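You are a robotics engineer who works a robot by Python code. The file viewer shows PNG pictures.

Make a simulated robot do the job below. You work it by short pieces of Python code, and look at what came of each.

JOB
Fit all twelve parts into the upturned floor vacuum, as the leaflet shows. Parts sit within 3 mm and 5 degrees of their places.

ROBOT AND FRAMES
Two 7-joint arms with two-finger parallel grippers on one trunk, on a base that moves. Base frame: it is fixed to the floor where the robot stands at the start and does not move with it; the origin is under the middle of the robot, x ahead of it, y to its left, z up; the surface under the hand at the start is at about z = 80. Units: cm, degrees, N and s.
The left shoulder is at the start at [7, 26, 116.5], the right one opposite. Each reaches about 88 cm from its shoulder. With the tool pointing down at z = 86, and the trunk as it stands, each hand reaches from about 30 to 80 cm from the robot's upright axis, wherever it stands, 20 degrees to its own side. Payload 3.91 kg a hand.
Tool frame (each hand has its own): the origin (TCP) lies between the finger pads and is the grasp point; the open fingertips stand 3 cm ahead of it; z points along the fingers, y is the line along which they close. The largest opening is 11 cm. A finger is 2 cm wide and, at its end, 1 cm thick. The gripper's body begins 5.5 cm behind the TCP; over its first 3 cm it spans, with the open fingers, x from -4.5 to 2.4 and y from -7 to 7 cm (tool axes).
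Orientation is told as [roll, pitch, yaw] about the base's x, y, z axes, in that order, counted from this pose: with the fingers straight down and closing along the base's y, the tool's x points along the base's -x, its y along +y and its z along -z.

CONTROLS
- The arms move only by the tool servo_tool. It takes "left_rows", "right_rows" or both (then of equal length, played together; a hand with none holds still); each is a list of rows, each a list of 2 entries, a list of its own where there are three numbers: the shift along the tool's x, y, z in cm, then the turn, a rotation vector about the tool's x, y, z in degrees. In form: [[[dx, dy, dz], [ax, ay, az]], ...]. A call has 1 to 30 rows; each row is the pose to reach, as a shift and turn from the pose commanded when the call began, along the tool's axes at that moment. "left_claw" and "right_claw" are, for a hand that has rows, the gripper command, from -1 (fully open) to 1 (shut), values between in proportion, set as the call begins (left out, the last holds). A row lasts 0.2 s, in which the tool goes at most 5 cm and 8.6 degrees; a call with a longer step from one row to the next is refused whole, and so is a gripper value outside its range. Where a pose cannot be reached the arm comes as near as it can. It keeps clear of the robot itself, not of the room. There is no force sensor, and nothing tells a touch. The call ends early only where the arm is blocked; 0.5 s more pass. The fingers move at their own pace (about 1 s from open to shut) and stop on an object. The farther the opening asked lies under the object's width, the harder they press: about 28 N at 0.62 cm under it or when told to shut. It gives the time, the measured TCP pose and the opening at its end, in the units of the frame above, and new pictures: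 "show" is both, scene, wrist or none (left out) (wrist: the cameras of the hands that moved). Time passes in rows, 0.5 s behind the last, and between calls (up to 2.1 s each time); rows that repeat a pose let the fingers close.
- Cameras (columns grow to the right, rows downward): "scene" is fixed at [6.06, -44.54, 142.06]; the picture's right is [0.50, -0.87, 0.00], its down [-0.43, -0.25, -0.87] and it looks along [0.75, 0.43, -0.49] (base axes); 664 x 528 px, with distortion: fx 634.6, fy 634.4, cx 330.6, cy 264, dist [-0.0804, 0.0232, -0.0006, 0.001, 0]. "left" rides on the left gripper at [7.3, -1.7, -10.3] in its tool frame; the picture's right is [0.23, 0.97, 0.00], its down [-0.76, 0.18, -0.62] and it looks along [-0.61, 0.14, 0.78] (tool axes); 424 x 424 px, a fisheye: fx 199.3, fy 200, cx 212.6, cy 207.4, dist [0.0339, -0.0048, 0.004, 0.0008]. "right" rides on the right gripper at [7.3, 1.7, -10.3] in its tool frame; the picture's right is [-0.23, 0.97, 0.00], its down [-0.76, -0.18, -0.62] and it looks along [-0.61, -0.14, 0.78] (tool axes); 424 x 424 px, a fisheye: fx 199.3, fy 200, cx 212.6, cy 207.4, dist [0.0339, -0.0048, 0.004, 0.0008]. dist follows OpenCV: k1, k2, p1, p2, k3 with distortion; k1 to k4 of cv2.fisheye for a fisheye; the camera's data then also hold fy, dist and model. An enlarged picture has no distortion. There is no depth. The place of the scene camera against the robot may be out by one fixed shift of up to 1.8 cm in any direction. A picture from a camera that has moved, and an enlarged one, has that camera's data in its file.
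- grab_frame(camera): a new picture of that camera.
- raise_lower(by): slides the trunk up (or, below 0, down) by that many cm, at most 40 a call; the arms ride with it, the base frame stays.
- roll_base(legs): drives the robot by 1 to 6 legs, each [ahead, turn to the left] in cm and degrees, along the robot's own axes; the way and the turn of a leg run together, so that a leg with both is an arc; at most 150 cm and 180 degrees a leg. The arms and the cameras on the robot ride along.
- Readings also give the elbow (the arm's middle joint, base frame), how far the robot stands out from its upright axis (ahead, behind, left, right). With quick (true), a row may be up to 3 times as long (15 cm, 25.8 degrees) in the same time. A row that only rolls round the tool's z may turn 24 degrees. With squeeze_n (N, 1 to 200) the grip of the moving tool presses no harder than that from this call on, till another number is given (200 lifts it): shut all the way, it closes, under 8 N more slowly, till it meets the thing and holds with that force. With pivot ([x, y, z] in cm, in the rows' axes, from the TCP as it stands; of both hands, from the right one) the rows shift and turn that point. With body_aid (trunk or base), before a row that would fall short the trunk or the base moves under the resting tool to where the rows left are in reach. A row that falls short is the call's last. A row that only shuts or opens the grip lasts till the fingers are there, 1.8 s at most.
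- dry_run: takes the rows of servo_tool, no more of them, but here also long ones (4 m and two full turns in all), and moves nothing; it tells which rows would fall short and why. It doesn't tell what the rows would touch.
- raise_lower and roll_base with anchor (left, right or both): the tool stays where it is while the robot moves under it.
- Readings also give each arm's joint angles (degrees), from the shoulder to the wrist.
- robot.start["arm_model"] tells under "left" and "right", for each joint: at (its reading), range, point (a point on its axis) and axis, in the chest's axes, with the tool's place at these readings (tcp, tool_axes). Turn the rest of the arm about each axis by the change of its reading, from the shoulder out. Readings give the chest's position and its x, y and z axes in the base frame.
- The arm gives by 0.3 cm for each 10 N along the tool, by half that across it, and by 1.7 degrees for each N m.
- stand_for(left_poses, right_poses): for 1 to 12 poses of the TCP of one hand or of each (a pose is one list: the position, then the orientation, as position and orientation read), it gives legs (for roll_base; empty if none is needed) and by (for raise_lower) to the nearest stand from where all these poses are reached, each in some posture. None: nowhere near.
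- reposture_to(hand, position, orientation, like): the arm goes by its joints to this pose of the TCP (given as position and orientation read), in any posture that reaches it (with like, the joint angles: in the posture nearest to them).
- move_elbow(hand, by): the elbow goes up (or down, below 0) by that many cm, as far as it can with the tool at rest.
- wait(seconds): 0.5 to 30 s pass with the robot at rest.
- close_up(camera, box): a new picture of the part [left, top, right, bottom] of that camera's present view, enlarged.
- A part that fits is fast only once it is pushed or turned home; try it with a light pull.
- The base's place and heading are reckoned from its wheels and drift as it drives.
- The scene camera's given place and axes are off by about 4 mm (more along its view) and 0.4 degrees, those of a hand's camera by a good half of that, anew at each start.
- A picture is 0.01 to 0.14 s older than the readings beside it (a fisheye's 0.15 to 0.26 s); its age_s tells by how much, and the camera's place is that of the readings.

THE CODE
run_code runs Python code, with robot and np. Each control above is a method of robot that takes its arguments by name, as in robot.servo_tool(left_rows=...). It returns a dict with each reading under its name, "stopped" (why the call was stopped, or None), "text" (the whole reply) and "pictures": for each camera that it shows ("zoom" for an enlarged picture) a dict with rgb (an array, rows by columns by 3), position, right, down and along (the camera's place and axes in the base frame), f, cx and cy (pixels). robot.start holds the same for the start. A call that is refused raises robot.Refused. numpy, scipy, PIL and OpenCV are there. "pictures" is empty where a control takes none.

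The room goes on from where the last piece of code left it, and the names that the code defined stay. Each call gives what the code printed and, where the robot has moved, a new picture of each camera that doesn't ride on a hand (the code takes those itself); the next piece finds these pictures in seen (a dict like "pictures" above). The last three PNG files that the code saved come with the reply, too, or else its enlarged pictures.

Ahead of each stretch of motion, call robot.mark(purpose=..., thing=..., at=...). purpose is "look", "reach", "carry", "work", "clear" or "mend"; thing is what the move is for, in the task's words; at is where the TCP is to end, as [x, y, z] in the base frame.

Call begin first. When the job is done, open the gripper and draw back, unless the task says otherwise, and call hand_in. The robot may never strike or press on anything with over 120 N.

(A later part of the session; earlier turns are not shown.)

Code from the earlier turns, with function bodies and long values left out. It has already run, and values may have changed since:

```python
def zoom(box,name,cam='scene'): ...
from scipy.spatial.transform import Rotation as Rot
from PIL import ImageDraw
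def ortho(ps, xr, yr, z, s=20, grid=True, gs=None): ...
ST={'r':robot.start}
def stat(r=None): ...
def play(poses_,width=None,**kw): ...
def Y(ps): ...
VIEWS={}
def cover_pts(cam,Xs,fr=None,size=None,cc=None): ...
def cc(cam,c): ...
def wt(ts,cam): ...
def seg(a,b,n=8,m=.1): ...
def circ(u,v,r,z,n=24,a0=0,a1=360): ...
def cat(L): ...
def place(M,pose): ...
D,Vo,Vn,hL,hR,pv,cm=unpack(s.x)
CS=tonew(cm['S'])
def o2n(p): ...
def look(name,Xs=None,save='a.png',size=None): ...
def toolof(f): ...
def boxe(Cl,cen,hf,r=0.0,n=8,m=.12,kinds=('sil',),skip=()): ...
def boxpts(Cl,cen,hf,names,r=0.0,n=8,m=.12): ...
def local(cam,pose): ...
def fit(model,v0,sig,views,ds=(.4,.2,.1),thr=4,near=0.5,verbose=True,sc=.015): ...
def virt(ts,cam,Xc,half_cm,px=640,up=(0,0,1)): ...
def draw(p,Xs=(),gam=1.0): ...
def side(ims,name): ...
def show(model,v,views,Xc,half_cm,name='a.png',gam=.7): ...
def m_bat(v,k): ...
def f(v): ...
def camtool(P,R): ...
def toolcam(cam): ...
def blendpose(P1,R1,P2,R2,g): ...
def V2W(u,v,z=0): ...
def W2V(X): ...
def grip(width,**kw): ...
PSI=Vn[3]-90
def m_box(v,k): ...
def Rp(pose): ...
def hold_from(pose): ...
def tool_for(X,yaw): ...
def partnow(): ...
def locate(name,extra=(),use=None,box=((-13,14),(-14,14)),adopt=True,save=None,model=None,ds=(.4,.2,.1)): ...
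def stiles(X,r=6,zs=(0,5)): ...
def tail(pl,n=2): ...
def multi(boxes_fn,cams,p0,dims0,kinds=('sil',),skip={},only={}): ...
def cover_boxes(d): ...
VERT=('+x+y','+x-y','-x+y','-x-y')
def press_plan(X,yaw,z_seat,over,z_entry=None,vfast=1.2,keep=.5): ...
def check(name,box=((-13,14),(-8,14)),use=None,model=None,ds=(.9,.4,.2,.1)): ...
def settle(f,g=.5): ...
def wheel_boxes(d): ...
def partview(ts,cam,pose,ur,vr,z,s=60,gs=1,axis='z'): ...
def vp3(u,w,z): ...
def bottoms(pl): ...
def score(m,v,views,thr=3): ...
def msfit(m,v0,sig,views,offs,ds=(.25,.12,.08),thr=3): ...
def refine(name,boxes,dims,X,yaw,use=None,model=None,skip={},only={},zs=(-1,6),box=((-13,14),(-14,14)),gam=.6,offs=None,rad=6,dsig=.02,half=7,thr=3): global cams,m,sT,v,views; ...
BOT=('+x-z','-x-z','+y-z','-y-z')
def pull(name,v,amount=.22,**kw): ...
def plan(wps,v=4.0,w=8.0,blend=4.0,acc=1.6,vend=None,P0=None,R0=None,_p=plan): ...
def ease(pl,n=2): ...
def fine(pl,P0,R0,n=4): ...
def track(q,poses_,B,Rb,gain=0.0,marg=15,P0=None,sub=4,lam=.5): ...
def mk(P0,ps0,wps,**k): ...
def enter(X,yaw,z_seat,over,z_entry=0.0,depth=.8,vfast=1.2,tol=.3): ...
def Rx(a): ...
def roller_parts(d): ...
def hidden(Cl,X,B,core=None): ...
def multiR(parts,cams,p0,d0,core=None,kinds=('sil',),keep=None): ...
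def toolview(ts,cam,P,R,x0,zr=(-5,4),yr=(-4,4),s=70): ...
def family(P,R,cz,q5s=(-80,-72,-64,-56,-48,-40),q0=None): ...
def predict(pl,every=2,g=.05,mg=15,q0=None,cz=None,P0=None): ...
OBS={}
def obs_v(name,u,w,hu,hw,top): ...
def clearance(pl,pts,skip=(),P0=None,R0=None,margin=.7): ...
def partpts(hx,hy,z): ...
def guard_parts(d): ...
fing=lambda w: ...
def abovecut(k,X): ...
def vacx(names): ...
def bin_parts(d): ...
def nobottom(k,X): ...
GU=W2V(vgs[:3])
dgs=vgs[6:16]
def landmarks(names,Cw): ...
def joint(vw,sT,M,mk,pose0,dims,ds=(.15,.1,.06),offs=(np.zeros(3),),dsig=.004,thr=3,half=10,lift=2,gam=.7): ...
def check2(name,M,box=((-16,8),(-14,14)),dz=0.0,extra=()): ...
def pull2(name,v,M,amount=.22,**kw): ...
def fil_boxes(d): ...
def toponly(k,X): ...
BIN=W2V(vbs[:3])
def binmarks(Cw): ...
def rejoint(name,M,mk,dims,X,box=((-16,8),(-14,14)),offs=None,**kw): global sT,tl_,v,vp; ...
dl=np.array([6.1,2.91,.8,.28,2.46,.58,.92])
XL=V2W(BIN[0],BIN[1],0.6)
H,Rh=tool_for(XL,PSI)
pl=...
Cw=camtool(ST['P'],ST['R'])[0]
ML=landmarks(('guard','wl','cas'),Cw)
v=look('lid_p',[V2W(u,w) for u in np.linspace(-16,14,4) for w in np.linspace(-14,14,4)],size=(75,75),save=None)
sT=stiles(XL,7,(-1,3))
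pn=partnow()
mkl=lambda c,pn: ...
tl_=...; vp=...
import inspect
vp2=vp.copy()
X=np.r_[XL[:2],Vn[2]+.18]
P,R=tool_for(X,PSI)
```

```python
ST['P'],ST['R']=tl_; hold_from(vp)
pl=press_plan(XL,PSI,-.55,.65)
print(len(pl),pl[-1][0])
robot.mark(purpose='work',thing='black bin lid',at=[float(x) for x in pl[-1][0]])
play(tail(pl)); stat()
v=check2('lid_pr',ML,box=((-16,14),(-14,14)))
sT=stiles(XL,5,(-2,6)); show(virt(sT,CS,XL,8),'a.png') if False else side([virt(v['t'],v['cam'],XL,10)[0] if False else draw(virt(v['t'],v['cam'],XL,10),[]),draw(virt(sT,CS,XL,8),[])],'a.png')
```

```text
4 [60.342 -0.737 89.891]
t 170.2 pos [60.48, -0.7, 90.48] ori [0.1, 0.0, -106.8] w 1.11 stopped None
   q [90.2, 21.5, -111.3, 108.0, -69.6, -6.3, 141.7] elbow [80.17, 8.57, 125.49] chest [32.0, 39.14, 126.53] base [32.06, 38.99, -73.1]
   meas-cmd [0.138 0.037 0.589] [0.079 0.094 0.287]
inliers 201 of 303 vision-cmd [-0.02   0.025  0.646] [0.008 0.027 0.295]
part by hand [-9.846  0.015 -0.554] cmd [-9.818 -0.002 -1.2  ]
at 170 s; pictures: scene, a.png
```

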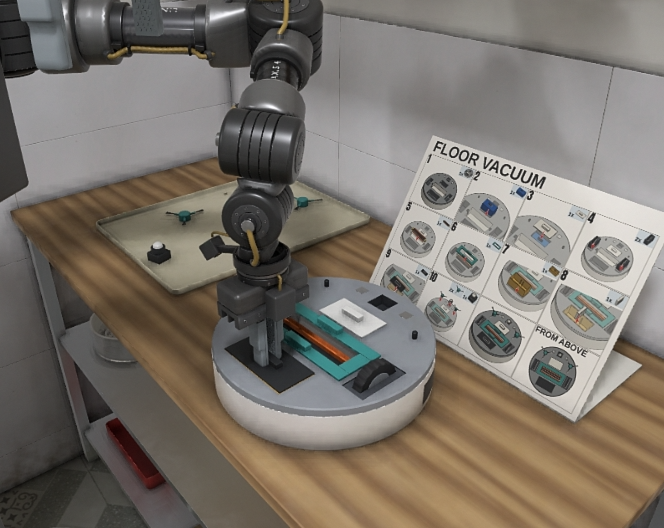

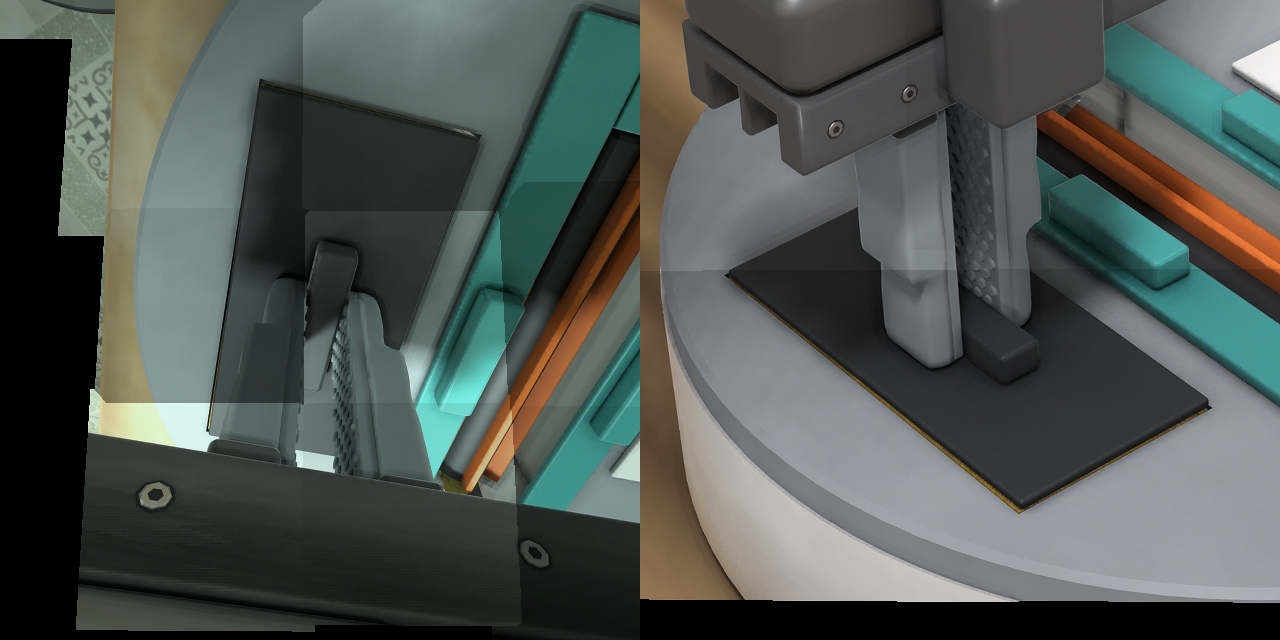

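```python
v2=pull2('lid_pl',v,ML,box=((-16,14),(-14,14)))
sT=stiles(XL,5,(-2,6)); side([draw(virt(v2['t'],v2['cam'],XL,10),[]),draw(virt(sT,CS,XL,8),[])],'a.png')
```

```text
t 171.0 pos [60.48, -0.67, 90.5] ori [0.1, 0.0, -106.8] w 1.11 stopped None
   q [90.3, 21.6, -111.2, 108.5, -69.8, -6.4, 142.1] elbow [80.2, 8.28, 125.74] chest [32.09, 39.0, 126.53] base [32.06, 38.99, -73.1]
   meas-cmd [ 0.138  0.067 -0.257] [0.079 0.094 0.287]
inliers 199 of 303 vision-cmd [-0.021  0.044 -0.199] [0.038 0.036 0.305]
part by hand [-9.854  0.035 -0.534] cmd [-9.818 -0.002 -0.334]
at 171 s; pictures: scene, a.png
```

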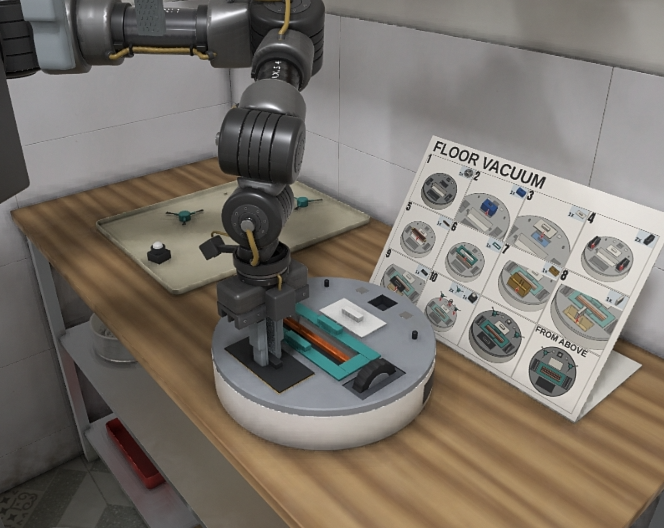

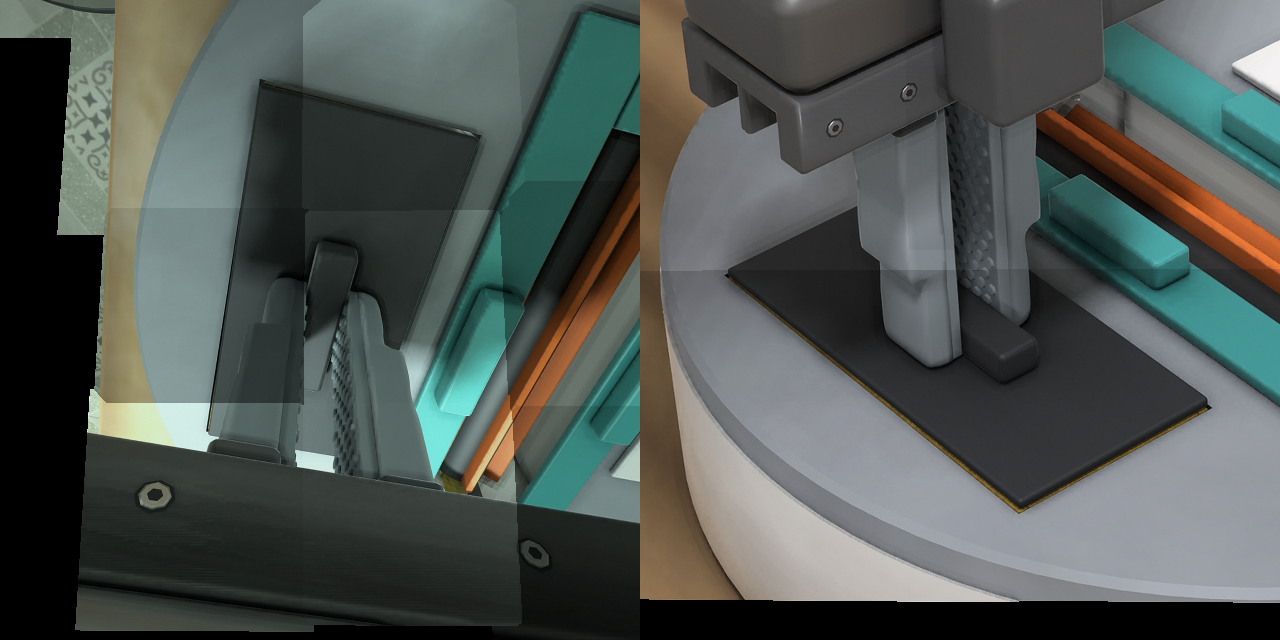

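```python
z1=robot.close_up(camera='scene',box=[520,335,600,405])['pictures']['zoom']
z2=robot.close_up(camera='scene',box=[460,300,535,372])['pictures']['zoom']
z3=robot.close_up(camera='scene',box=[415,280,485,345])['pictures']['zoom']
from PIL import Image
for z,n in ((z1,'a.png'),(z2,'b.png'),(z3,'c.png')):
    im=Image.fromarray(z['rgb']); print(im.size); im.resize((im.size[0]*2,im.size[1]*2),Image.LANCZOS).save(n)
```

```text
(664, 524)
(664, 524)
(664, 524)
at 171 s; pictures: a.png, b.png, c.png
```

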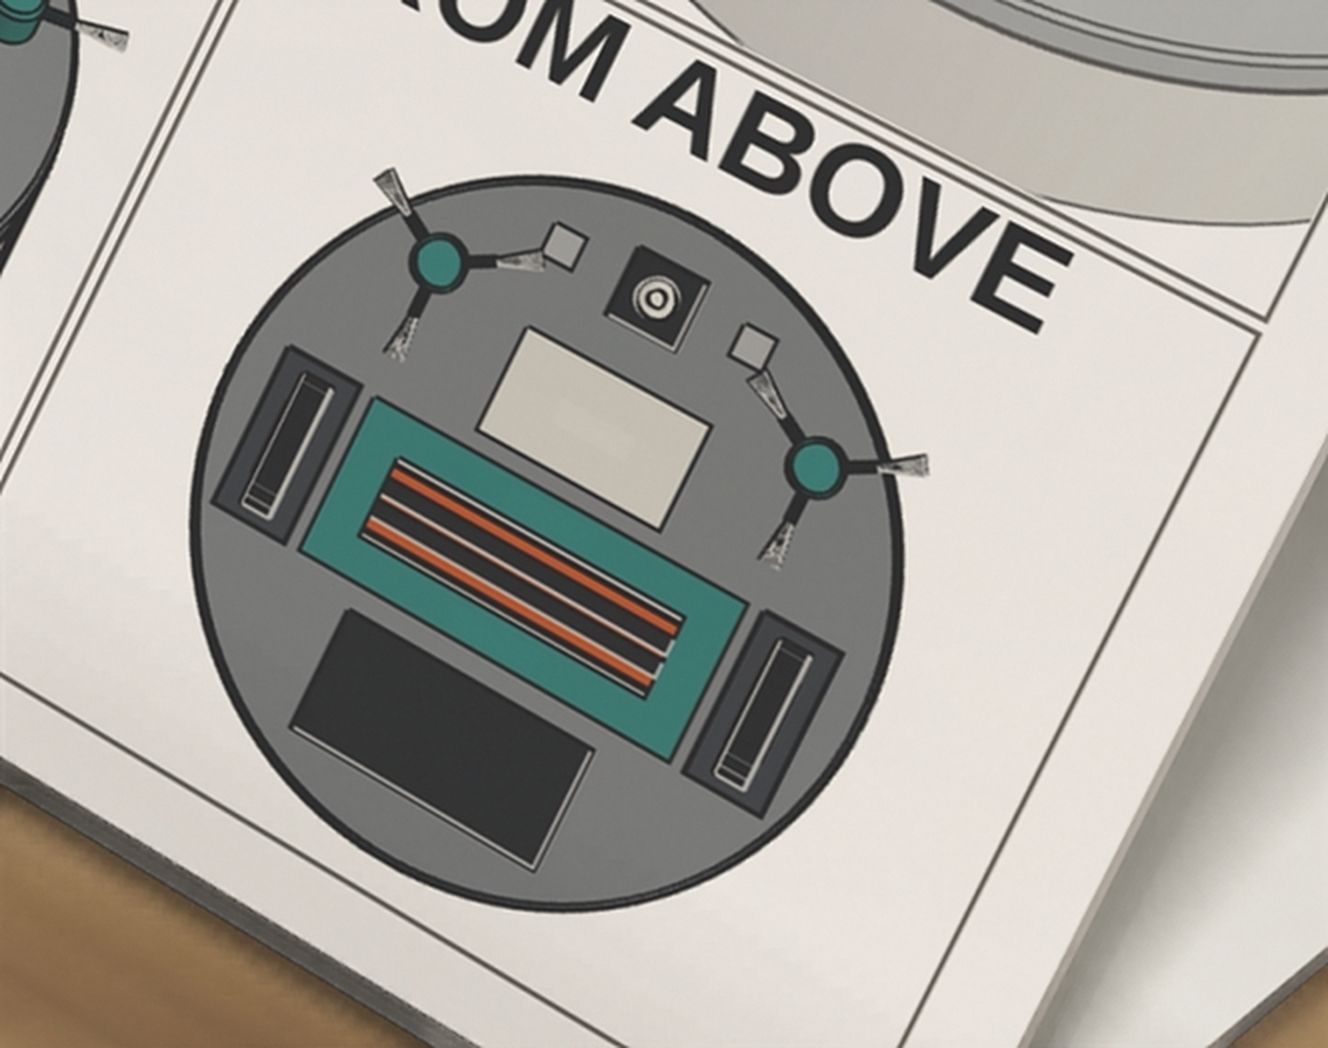

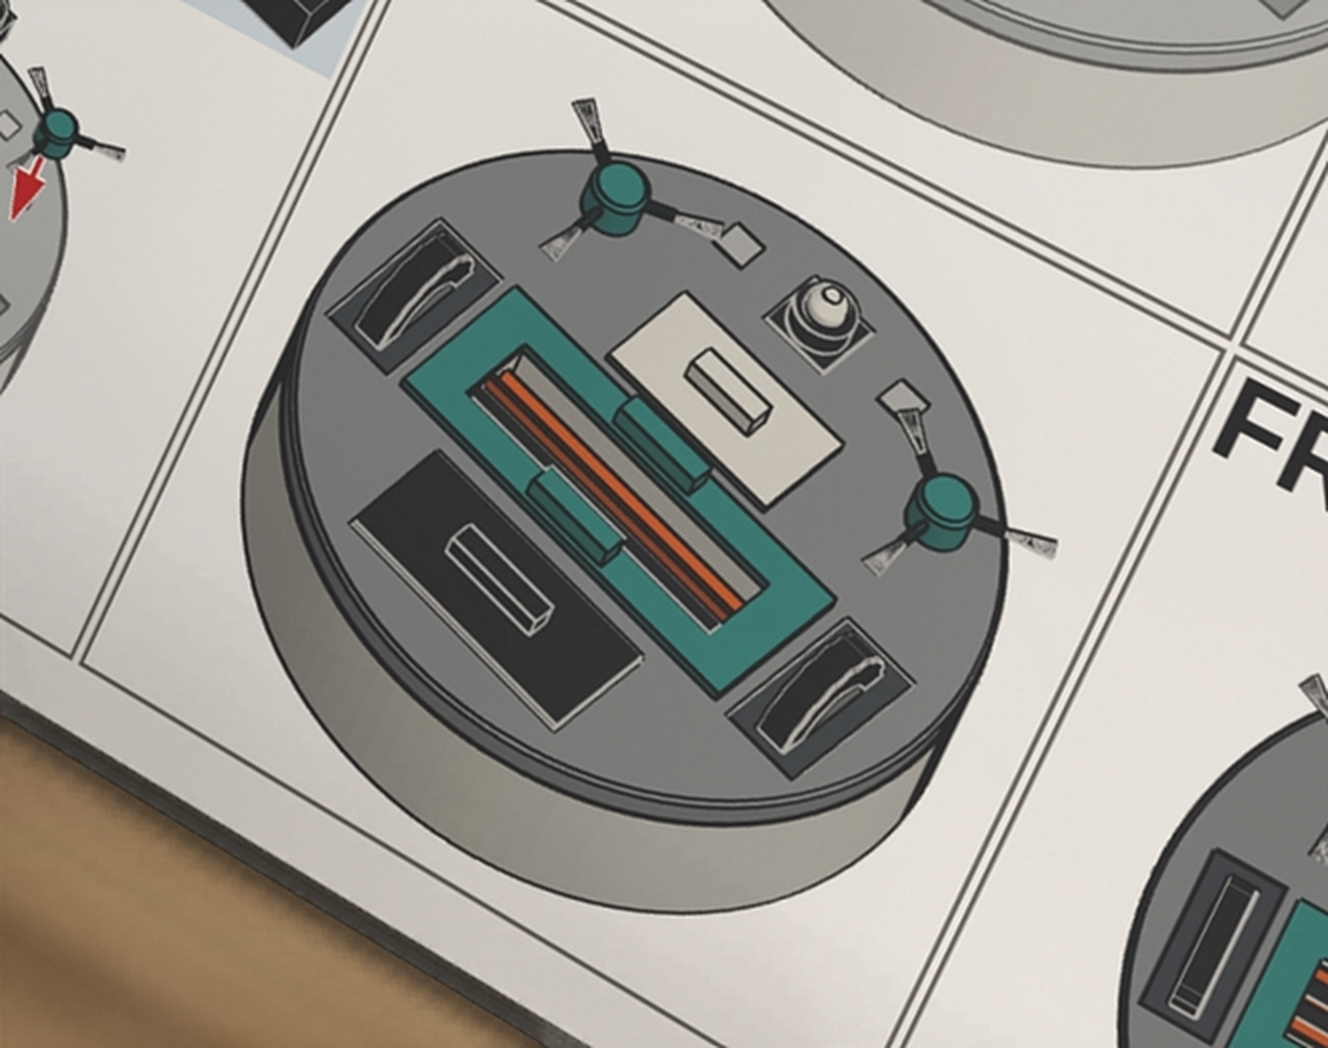

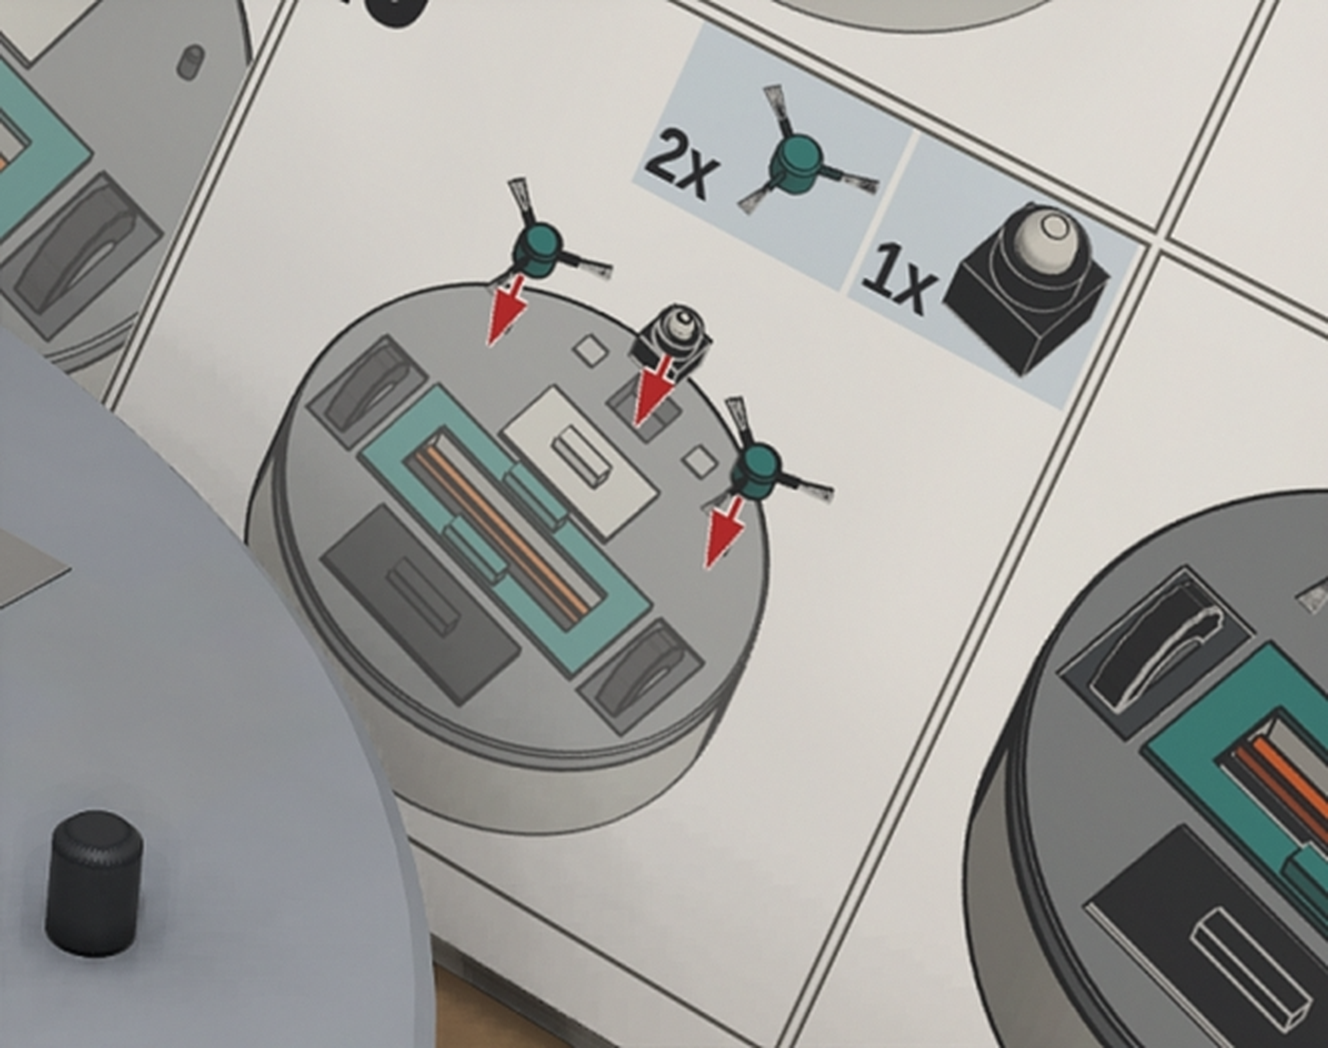

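```python
import cv2
print(dgs,GU)
src=np.float32([(375,398),(747,603),(670,762),(300,549)])
gx,gy=dgs[0],dgs[1]
dst=np.float32([(gy,gx),(gy,-gx),(-gy,-gx),(-gy,gx)])+np.float32(GU[:2])
H=cv2.getPerspectiveTransform(src,dst)
tp=lambda p: cv2.perspectiveTransform(np.float32([p]).reshape(-1,1,2),H).reshape(-1,2)
for c,tips in (((438,263),[(384,174),(545,261),(396,358)]),((815,467),[(757,375),(929,464),(770,566)])):
    C=tp([c])[0]; T=tp(tips)-C; print(C,np.degrees(np.arctan2(T[:,1],T[:,0])),np.linalg.norm(T,axis=1))
print(tp([(656,298)]))
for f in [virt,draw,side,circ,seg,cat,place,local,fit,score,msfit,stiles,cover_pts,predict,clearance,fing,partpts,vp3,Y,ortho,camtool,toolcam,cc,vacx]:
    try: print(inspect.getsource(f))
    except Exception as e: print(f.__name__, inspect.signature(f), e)
print(list(VIEWS.keys())); print(list(OBS.keys()) if isinstance(OBS,dict) else len(OBS))
Image.fromarray(z1['rgb'][::4,::4]).save('a.png')
```

```text
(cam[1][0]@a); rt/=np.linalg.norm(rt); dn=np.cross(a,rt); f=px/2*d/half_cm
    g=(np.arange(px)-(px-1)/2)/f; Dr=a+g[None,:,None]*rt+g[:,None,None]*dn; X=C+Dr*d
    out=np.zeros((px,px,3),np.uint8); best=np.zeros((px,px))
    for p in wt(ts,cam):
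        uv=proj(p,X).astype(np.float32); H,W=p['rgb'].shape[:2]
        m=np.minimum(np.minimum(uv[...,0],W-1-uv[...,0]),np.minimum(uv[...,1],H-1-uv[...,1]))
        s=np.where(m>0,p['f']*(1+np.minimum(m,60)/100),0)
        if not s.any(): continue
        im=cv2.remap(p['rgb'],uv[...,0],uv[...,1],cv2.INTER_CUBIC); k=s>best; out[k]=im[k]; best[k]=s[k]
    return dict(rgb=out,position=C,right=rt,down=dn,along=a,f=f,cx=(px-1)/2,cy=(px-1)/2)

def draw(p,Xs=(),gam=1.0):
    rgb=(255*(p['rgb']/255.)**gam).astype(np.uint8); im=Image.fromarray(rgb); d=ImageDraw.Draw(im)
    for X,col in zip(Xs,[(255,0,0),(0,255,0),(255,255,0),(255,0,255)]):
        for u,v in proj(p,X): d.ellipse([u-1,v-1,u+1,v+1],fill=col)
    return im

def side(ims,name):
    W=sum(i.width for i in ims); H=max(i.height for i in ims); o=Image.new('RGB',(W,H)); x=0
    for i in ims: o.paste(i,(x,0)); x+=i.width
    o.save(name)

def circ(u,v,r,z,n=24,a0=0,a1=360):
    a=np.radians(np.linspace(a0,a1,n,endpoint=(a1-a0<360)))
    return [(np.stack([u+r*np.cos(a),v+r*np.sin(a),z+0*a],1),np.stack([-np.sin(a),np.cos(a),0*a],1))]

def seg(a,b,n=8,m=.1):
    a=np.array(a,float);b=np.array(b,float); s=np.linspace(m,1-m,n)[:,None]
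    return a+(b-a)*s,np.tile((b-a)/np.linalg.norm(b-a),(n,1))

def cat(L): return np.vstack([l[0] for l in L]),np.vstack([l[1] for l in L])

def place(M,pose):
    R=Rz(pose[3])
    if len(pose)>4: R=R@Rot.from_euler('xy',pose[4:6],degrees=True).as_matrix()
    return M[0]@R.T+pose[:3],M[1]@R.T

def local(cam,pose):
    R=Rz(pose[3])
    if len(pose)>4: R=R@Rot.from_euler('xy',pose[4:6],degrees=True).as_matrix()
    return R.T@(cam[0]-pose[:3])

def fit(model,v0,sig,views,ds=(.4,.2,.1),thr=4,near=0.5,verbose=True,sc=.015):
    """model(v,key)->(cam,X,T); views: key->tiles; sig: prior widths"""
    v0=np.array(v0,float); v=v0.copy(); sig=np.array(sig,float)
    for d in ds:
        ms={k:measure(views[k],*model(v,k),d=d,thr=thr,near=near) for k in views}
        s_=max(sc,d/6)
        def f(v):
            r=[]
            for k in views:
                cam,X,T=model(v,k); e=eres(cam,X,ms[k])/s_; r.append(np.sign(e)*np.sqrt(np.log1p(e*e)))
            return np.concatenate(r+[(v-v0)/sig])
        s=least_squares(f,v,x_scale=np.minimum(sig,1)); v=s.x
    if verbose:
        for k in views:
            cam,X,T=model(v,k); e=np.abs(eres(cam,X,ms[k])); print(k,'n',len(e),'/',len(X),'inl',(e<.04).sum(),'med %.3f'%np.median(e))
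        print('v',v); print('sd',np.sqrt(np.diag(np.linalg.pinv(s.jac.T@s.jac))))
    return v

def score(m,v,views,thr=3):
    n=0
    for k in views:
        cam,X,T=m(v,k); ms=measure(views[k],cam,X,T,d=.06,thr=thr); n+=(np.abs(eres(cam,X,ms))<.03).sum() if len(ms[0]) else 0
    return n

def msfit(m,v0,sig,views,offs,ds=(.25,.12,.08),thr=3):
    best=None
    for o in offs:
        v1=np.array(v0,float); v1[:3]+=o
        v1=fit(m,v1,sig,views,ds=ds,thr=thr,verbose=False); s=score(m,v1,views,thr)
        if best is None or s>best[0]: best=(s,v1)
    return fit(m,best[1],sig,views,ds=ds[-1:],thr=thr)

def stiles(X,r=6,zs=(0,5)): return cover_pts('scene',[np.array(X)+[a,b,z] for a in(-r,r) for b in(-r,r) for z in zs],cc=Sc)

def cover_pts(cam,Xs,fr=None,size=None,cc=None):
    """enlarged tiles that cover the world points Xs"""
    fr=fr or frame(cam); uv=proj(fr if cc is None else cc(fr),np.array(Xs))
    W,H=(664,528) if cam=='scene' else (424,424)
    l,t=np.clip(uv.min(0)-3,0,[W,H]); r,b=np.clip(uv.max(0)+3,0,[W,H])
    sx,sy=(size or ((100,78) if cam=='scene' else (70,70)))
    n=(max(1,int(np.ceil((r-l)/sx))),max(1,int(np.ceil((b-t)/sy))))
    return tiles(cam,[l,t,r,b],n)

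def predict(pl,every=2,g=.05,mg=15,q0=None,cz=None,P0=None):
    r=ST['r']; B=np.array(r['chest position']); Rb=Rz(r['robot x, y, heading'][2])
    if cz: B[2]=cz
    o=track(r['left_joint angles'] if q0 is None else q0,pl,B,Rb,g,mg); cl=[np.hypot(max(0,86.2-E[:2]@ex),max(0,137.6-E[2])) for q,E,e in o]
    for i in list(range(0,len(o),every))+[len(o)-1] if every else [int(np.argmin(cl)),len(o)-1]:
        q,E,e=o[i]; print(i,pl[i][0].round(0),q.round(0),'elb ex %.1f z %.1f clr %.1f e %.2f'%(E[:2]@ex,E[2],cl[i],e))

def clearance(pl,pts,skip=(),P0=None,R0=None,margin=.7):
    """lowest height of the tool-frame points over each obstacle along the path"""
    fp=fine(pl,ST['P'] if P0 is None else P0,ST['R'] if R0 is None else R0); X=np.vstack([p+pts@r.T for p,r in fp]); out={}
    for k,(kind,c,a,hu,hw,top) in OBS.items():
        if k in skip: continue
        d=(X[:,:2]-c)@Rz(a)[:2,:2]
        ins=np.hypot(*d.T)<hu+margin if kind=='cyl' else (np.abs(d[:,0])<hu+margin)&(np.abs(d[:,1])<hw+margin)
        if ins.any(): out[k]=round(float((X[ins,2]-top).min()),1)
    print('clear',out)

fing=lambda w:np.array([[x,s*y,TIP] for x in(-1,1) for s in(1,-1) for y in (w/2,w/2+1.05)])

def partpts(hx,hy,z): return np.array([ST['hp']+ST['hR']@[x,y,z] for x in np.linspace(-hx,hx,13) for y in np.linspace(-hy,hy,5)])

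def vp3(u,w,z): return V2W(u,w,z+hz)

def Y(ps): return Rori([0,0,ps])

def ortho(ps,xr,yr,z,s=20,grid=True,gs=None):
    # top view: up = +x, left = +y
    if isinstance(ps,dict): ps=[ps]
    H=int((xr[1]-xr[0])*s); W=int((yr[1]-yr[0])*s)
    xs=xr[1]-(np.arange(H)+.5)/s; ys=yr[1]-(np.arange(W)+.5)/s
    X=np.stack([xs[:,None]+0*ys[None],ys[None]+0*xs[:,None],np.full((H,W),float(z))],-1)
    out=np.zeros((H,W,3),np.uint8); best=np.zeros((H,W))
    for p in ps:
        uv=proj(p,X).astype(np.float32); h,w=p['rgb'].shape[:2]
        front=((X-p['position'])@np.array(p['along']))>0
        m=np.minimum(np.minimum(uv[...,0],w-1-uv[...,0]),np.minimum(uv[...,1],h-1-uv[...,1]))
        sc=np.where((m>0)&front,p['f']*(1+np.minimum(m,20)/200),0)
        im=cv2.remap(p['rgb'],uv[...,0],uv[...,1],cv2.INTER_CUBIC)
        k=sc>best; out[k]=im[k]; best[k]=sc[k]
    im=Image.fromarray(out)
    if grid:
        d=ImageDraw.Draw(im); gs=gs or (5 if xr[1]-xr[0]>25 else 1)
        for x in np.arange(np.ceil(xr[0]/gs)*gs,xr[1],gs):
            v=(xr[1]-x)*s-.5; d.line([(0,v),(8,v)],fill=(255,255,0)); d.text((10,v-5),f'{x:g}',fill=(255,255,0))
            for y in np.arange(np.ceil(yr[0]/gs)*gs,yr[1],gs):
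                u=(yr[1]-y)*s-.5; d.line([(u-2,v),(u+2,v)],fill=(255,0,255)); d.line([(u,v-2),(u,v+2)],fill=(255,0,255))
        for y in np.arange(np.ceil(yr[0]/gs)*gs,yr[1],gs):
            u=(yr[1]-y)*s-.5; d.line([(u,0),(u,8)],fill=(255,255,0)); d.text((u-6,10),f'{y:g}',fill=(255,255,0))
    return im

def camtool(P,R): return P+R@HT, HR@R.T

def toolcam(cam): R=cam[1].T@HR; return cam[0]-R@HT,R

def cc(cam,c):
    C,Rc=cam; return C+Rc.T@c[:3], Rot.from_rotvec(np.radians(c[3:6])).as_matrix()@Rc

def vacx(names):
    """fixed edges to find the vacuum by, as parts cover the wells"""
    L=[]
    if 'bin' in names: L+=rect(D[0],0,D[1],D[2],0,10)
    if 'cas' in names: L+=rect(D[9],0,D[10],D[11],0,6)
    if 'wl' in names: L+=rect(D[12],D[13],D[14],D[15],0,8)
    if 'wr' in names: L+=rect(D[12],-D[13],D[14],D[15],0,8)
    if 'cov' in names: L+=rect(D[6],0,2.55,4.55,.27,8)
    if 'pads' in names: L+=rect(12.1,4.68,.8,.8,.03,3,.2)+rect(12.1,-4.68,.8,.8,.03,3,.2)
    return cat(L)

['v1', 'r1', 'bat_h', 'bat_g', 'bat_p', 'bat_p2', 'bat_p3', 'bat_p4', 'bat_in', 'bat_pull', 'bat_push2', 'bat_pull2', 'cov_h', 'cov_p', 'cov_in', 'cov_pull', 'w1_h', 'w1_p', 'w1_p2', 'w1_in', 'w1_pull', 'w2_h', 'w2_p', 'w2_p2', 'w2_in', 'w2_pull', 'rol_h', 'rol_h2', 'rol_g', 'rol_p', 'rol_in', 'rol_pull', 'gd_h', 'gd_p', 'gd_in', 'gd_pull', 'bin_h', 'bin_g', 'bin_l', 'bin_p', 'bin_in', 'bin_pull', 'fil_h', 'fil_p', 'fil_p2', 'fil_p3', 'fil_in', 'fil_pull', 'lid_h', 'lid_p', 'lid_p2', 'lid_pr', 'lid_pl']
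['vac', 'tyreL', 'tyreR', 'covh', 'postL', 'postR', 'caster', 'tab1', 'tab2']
at 171 s; pictures: a.png
```

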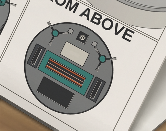

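```python
print(dgs,GU)
for c,tips in (((438,263),[(384,174),(545,261),(396,358)]),((815,467),[(757,375),(929,464),(770,566)])):
    C=tp([c])[0]; T=tp(tips)-C; print(C,np.degrees(np.arctan2(T[:,1],T[:,0])),np.linalg.norm(T,axis=1))
print(tp([(656,298)]))
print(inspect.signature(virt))
B1=np.array([98.1,49.6,81.0]); B2=np.array([117.7,31.6,81.0]); CA=np.array([81.2,41.5,82.0])
for k in ['cov_h','gd_h','bin_h','lid_h','fil_h','rol_h2','rol_h','w1_h','w2_h','bat_h']:
    vv=VIEWS[k]; print(k,vv['cam'][0].round(1),[round(float(np.linalg.norm(vv['cam'][0]-X)),1) for X in (B1,B2,CA)])
for X,n in ((B1,'a.png'),(B2,'b.png'),(CA,'c.png')):
    ims=[]
    for k in ['cov_h','gd_h','bin_h','lid_h','fil_h','rol_h2','w2_h']:
        vv=VIEWS[k]; im=draw(virt(vv['t'],vv['cam'],X,6,400),[]); ImageDraw.Draw(im).text((5,5),k,fill=(255,255,0)); ims.append(im)
    ims.append(draw(virt(stiles(X,5,(-1,3)),CS,X,6,400),[]))
    o=Image.new('RGB',(1600,800))
    for i,im in enumerate(ims): o.paste(im,((i%4)*400,(i//4)*400))
    o.save(n)
```

```text
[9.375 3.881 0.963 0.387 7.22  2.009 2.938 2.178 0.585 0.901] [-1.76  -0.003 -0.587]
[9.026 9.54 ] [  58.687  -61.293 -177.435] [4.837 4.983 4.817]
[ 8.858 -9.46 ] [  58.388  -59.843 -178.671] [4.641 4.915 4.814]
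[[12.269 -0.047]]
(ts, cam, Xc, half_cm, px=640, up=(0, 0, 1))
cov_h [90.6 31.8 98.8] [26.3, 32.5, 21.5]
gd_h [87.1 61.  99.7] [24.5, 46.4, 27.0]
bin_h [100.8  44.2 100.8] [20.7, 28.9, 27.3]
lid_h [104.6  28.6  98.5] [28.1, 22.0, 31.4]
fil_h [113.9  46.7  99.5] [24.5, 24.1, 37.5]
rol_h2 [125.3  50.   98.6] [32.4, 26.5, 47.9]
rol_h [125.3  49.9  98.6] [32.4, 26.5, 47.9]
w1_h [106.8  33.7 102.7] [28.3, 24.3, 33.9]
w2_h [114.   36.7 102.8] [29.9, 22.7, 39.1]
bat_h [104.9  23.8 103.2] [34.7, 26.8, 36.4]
at 171 s; pictures: a.png, b.png, c.png
```

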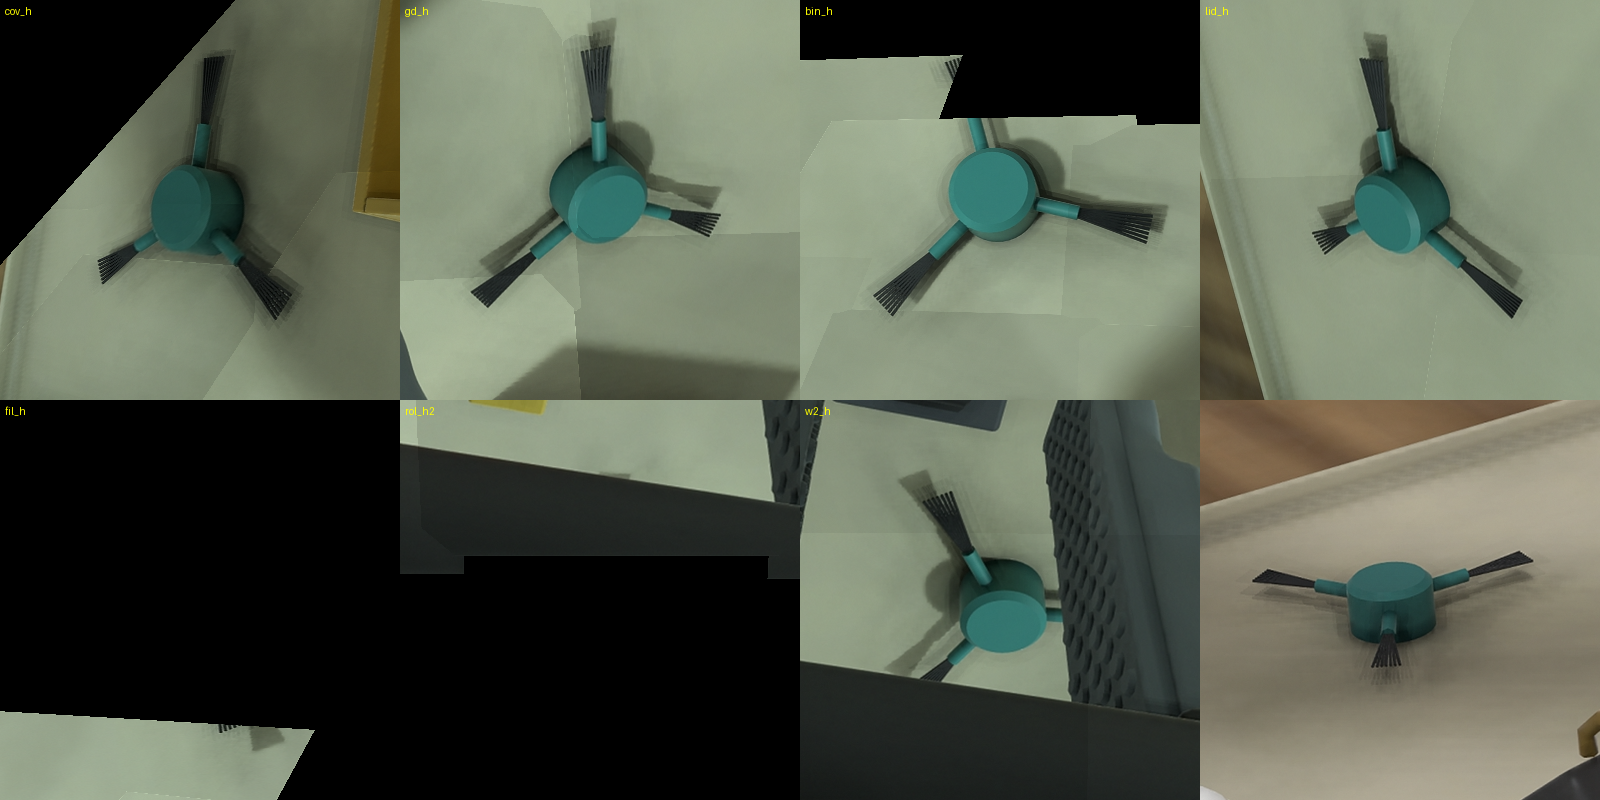

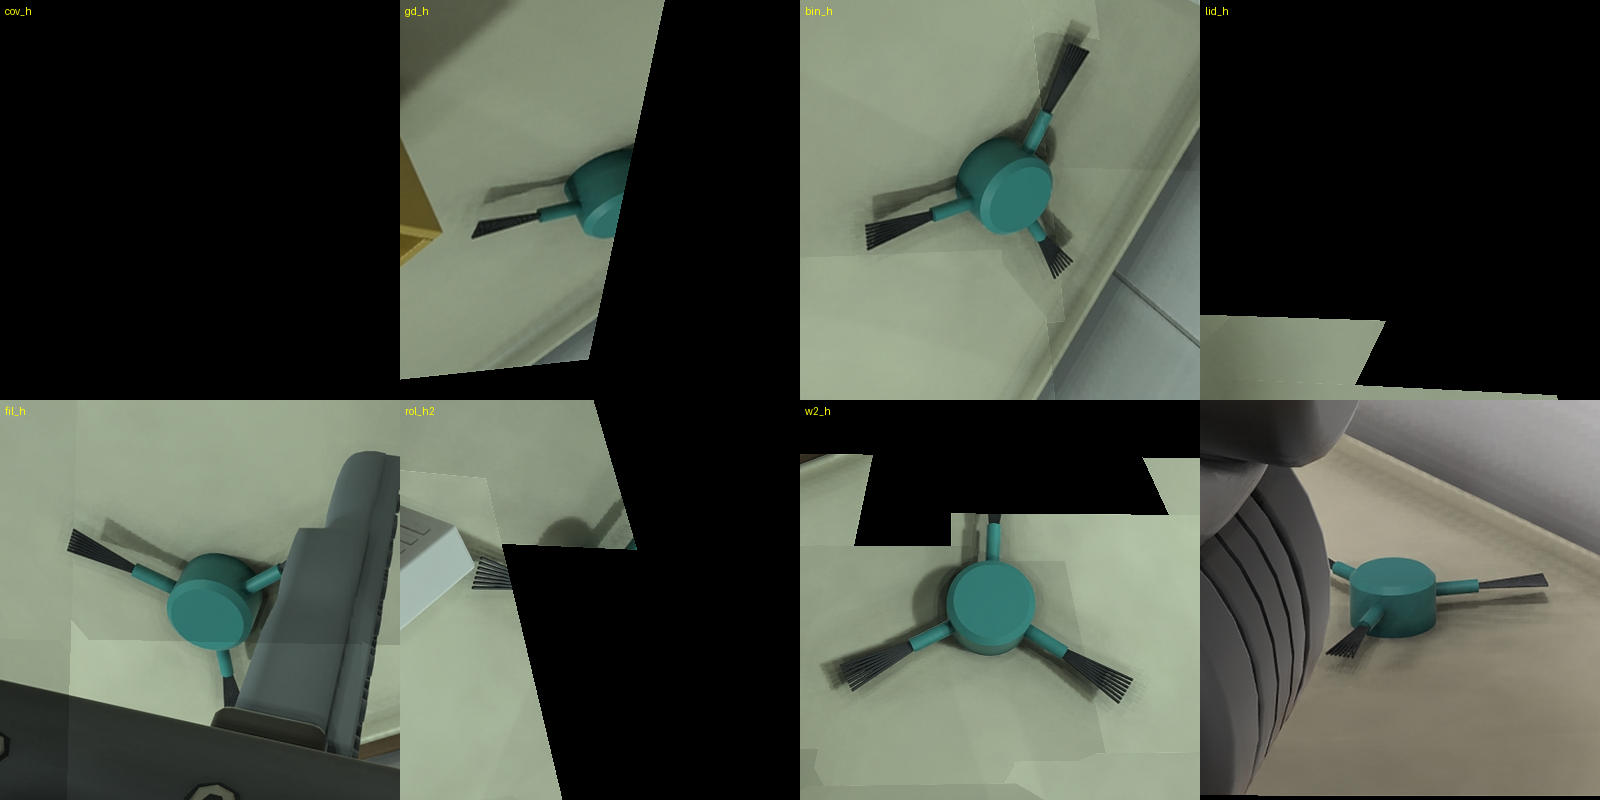

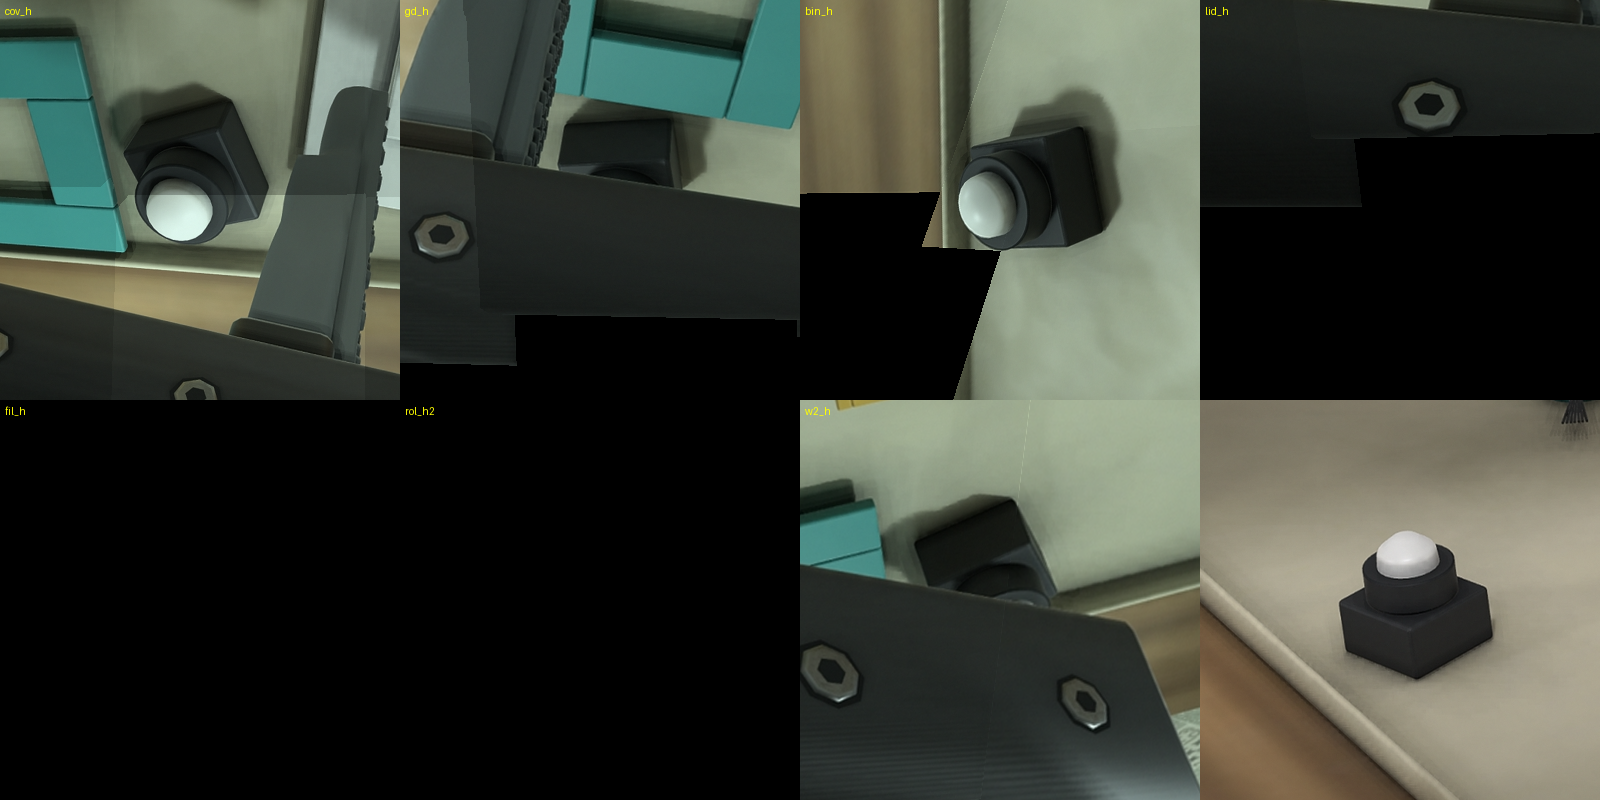

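```python
def cylsil(Cl,a,b,r,n=6,m=.12):
    a=np.array(a,float);b=np.array(b,float); t=(b-a)/np.linalg.norm(b-a); d=Cl-(a+b)/2; d-=t*(d@t); L=np.linalg.norm(d); d/=L; s=np.cross(t,d)
    k=min(r/L,.99); out=[]
    for sg in (1,-1):
        o=r*(k*d+sg*np.sqrt(1-k*k)*s); out.append(seg(a+o,b+o,n,m))
    return out
def brush_pts(Cl,d,bottom=True):
    r,h,ci,ch,za,rs,L1,sl=d[:8]
    az=np.degrees(np.arctan2(Cl[1],Cl[0])); el=np.degrees(np.arctan2(Cl[2]-h,np.hypot(*Cl[:2])))
    L=circ(0,0,r-ci,h,20)
    L+=circ(0,0,r,h-ch,12,az-80,az+80)
    if el>np.degrees(np.arctan2(ch,ci))+5: L+=circ(0,0,r,h-ch,12,az+100,az+260)
    if bottom: L+=circ(0,0,r,0.03,12,az-75,az+75)
    if el<70: L+=cylsil(Cl,(0,0,.1),(0,0,h-ch),r,5)
    for k in range(3):
        e=np.array([np.cos(k*2*np.pi/3),np.sin(k*2*np.pi/3),0])
        L+=cylsil(Cl,e*(r+.15)+[0,0,za+sl*.15],e*L1+[0,0,za+sl*(L1-r)],rs,5)
    X,T=cat(L)
    # hide what lies behind the hub
    D_=Cl-X; s=np.linspace(.02,4,120)[None,:,None]; Q=X[:,None]+s*(D_/np.linalg.norm(D_,axis=1)[:,None])[:,None]
    rr=np.hypot(Q[...,0],Q[...,1]); lim=np.minimum(r,r-ci*(Q[...,2]-(h-ch))/ch)-.04
    hid=((rr<lim)&(Q[...,2]<h-.03)&(Q[...,2]>0.05)).any(1)
    return X,T,~hid
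def brush_model(cams,pose0,d0,drop=None):
    keep={}
    for k,c in cams.items():
        keep[k]=(local(c,pose0),)
    def m(v,k,cam=None):
        cam=cams[k] if cam is None else cam
        X,T,_=brush_pts(keep[k][0],v[6:14])
        if len(keep[k])==1:
            X0,T0,vis=brush_pts(keep[k][0],d0); keep[k]=(keep[k][0],vis,len(X0))
        assert len(X)==keep[k][2]
        vis=keep[k][1]
        return (cam,)+place((X[vis],T[vis]),v[:6])
    return m
db=np.array([1.3,1.6,.2,.15,1.0,.22,2.45,0.05])
sB=stiles(B1,5,(-1,3)); sB2=stiles(B2,5,(-1,3)); sC=stiles(CA,4,(-2,3))
ims=[ortho(wt(VIEWS[k]['t'],VIEWS[k]['cam']),(X[0]-6,X[0]+6),(X[1]-6,X[1]+6),81.35,s=45) for k,X in (('bin_h',B1),('gd_h',B1),('lid_h',B1))]
side(ims,'a.png')
ims=[ortho(wt(VIEWS[k]['t'],VIEWS[k]['cam']),(X[0]-6,X[0]+6),(X[1]-6,X[1]+6),81.35,s=45) for k,X in (('bin_h',B2),('w2_h',B2),('fil_h',B2))]
side(ims,'b.png')
side([draw(virt(sB,CS,B1,5,900),[],.8),draw(virt(sC,CS,CA,3.5,900),[],.6)],'c.png')
```

```text
at 171 s; pictures: a.png, b.png, c.png
```

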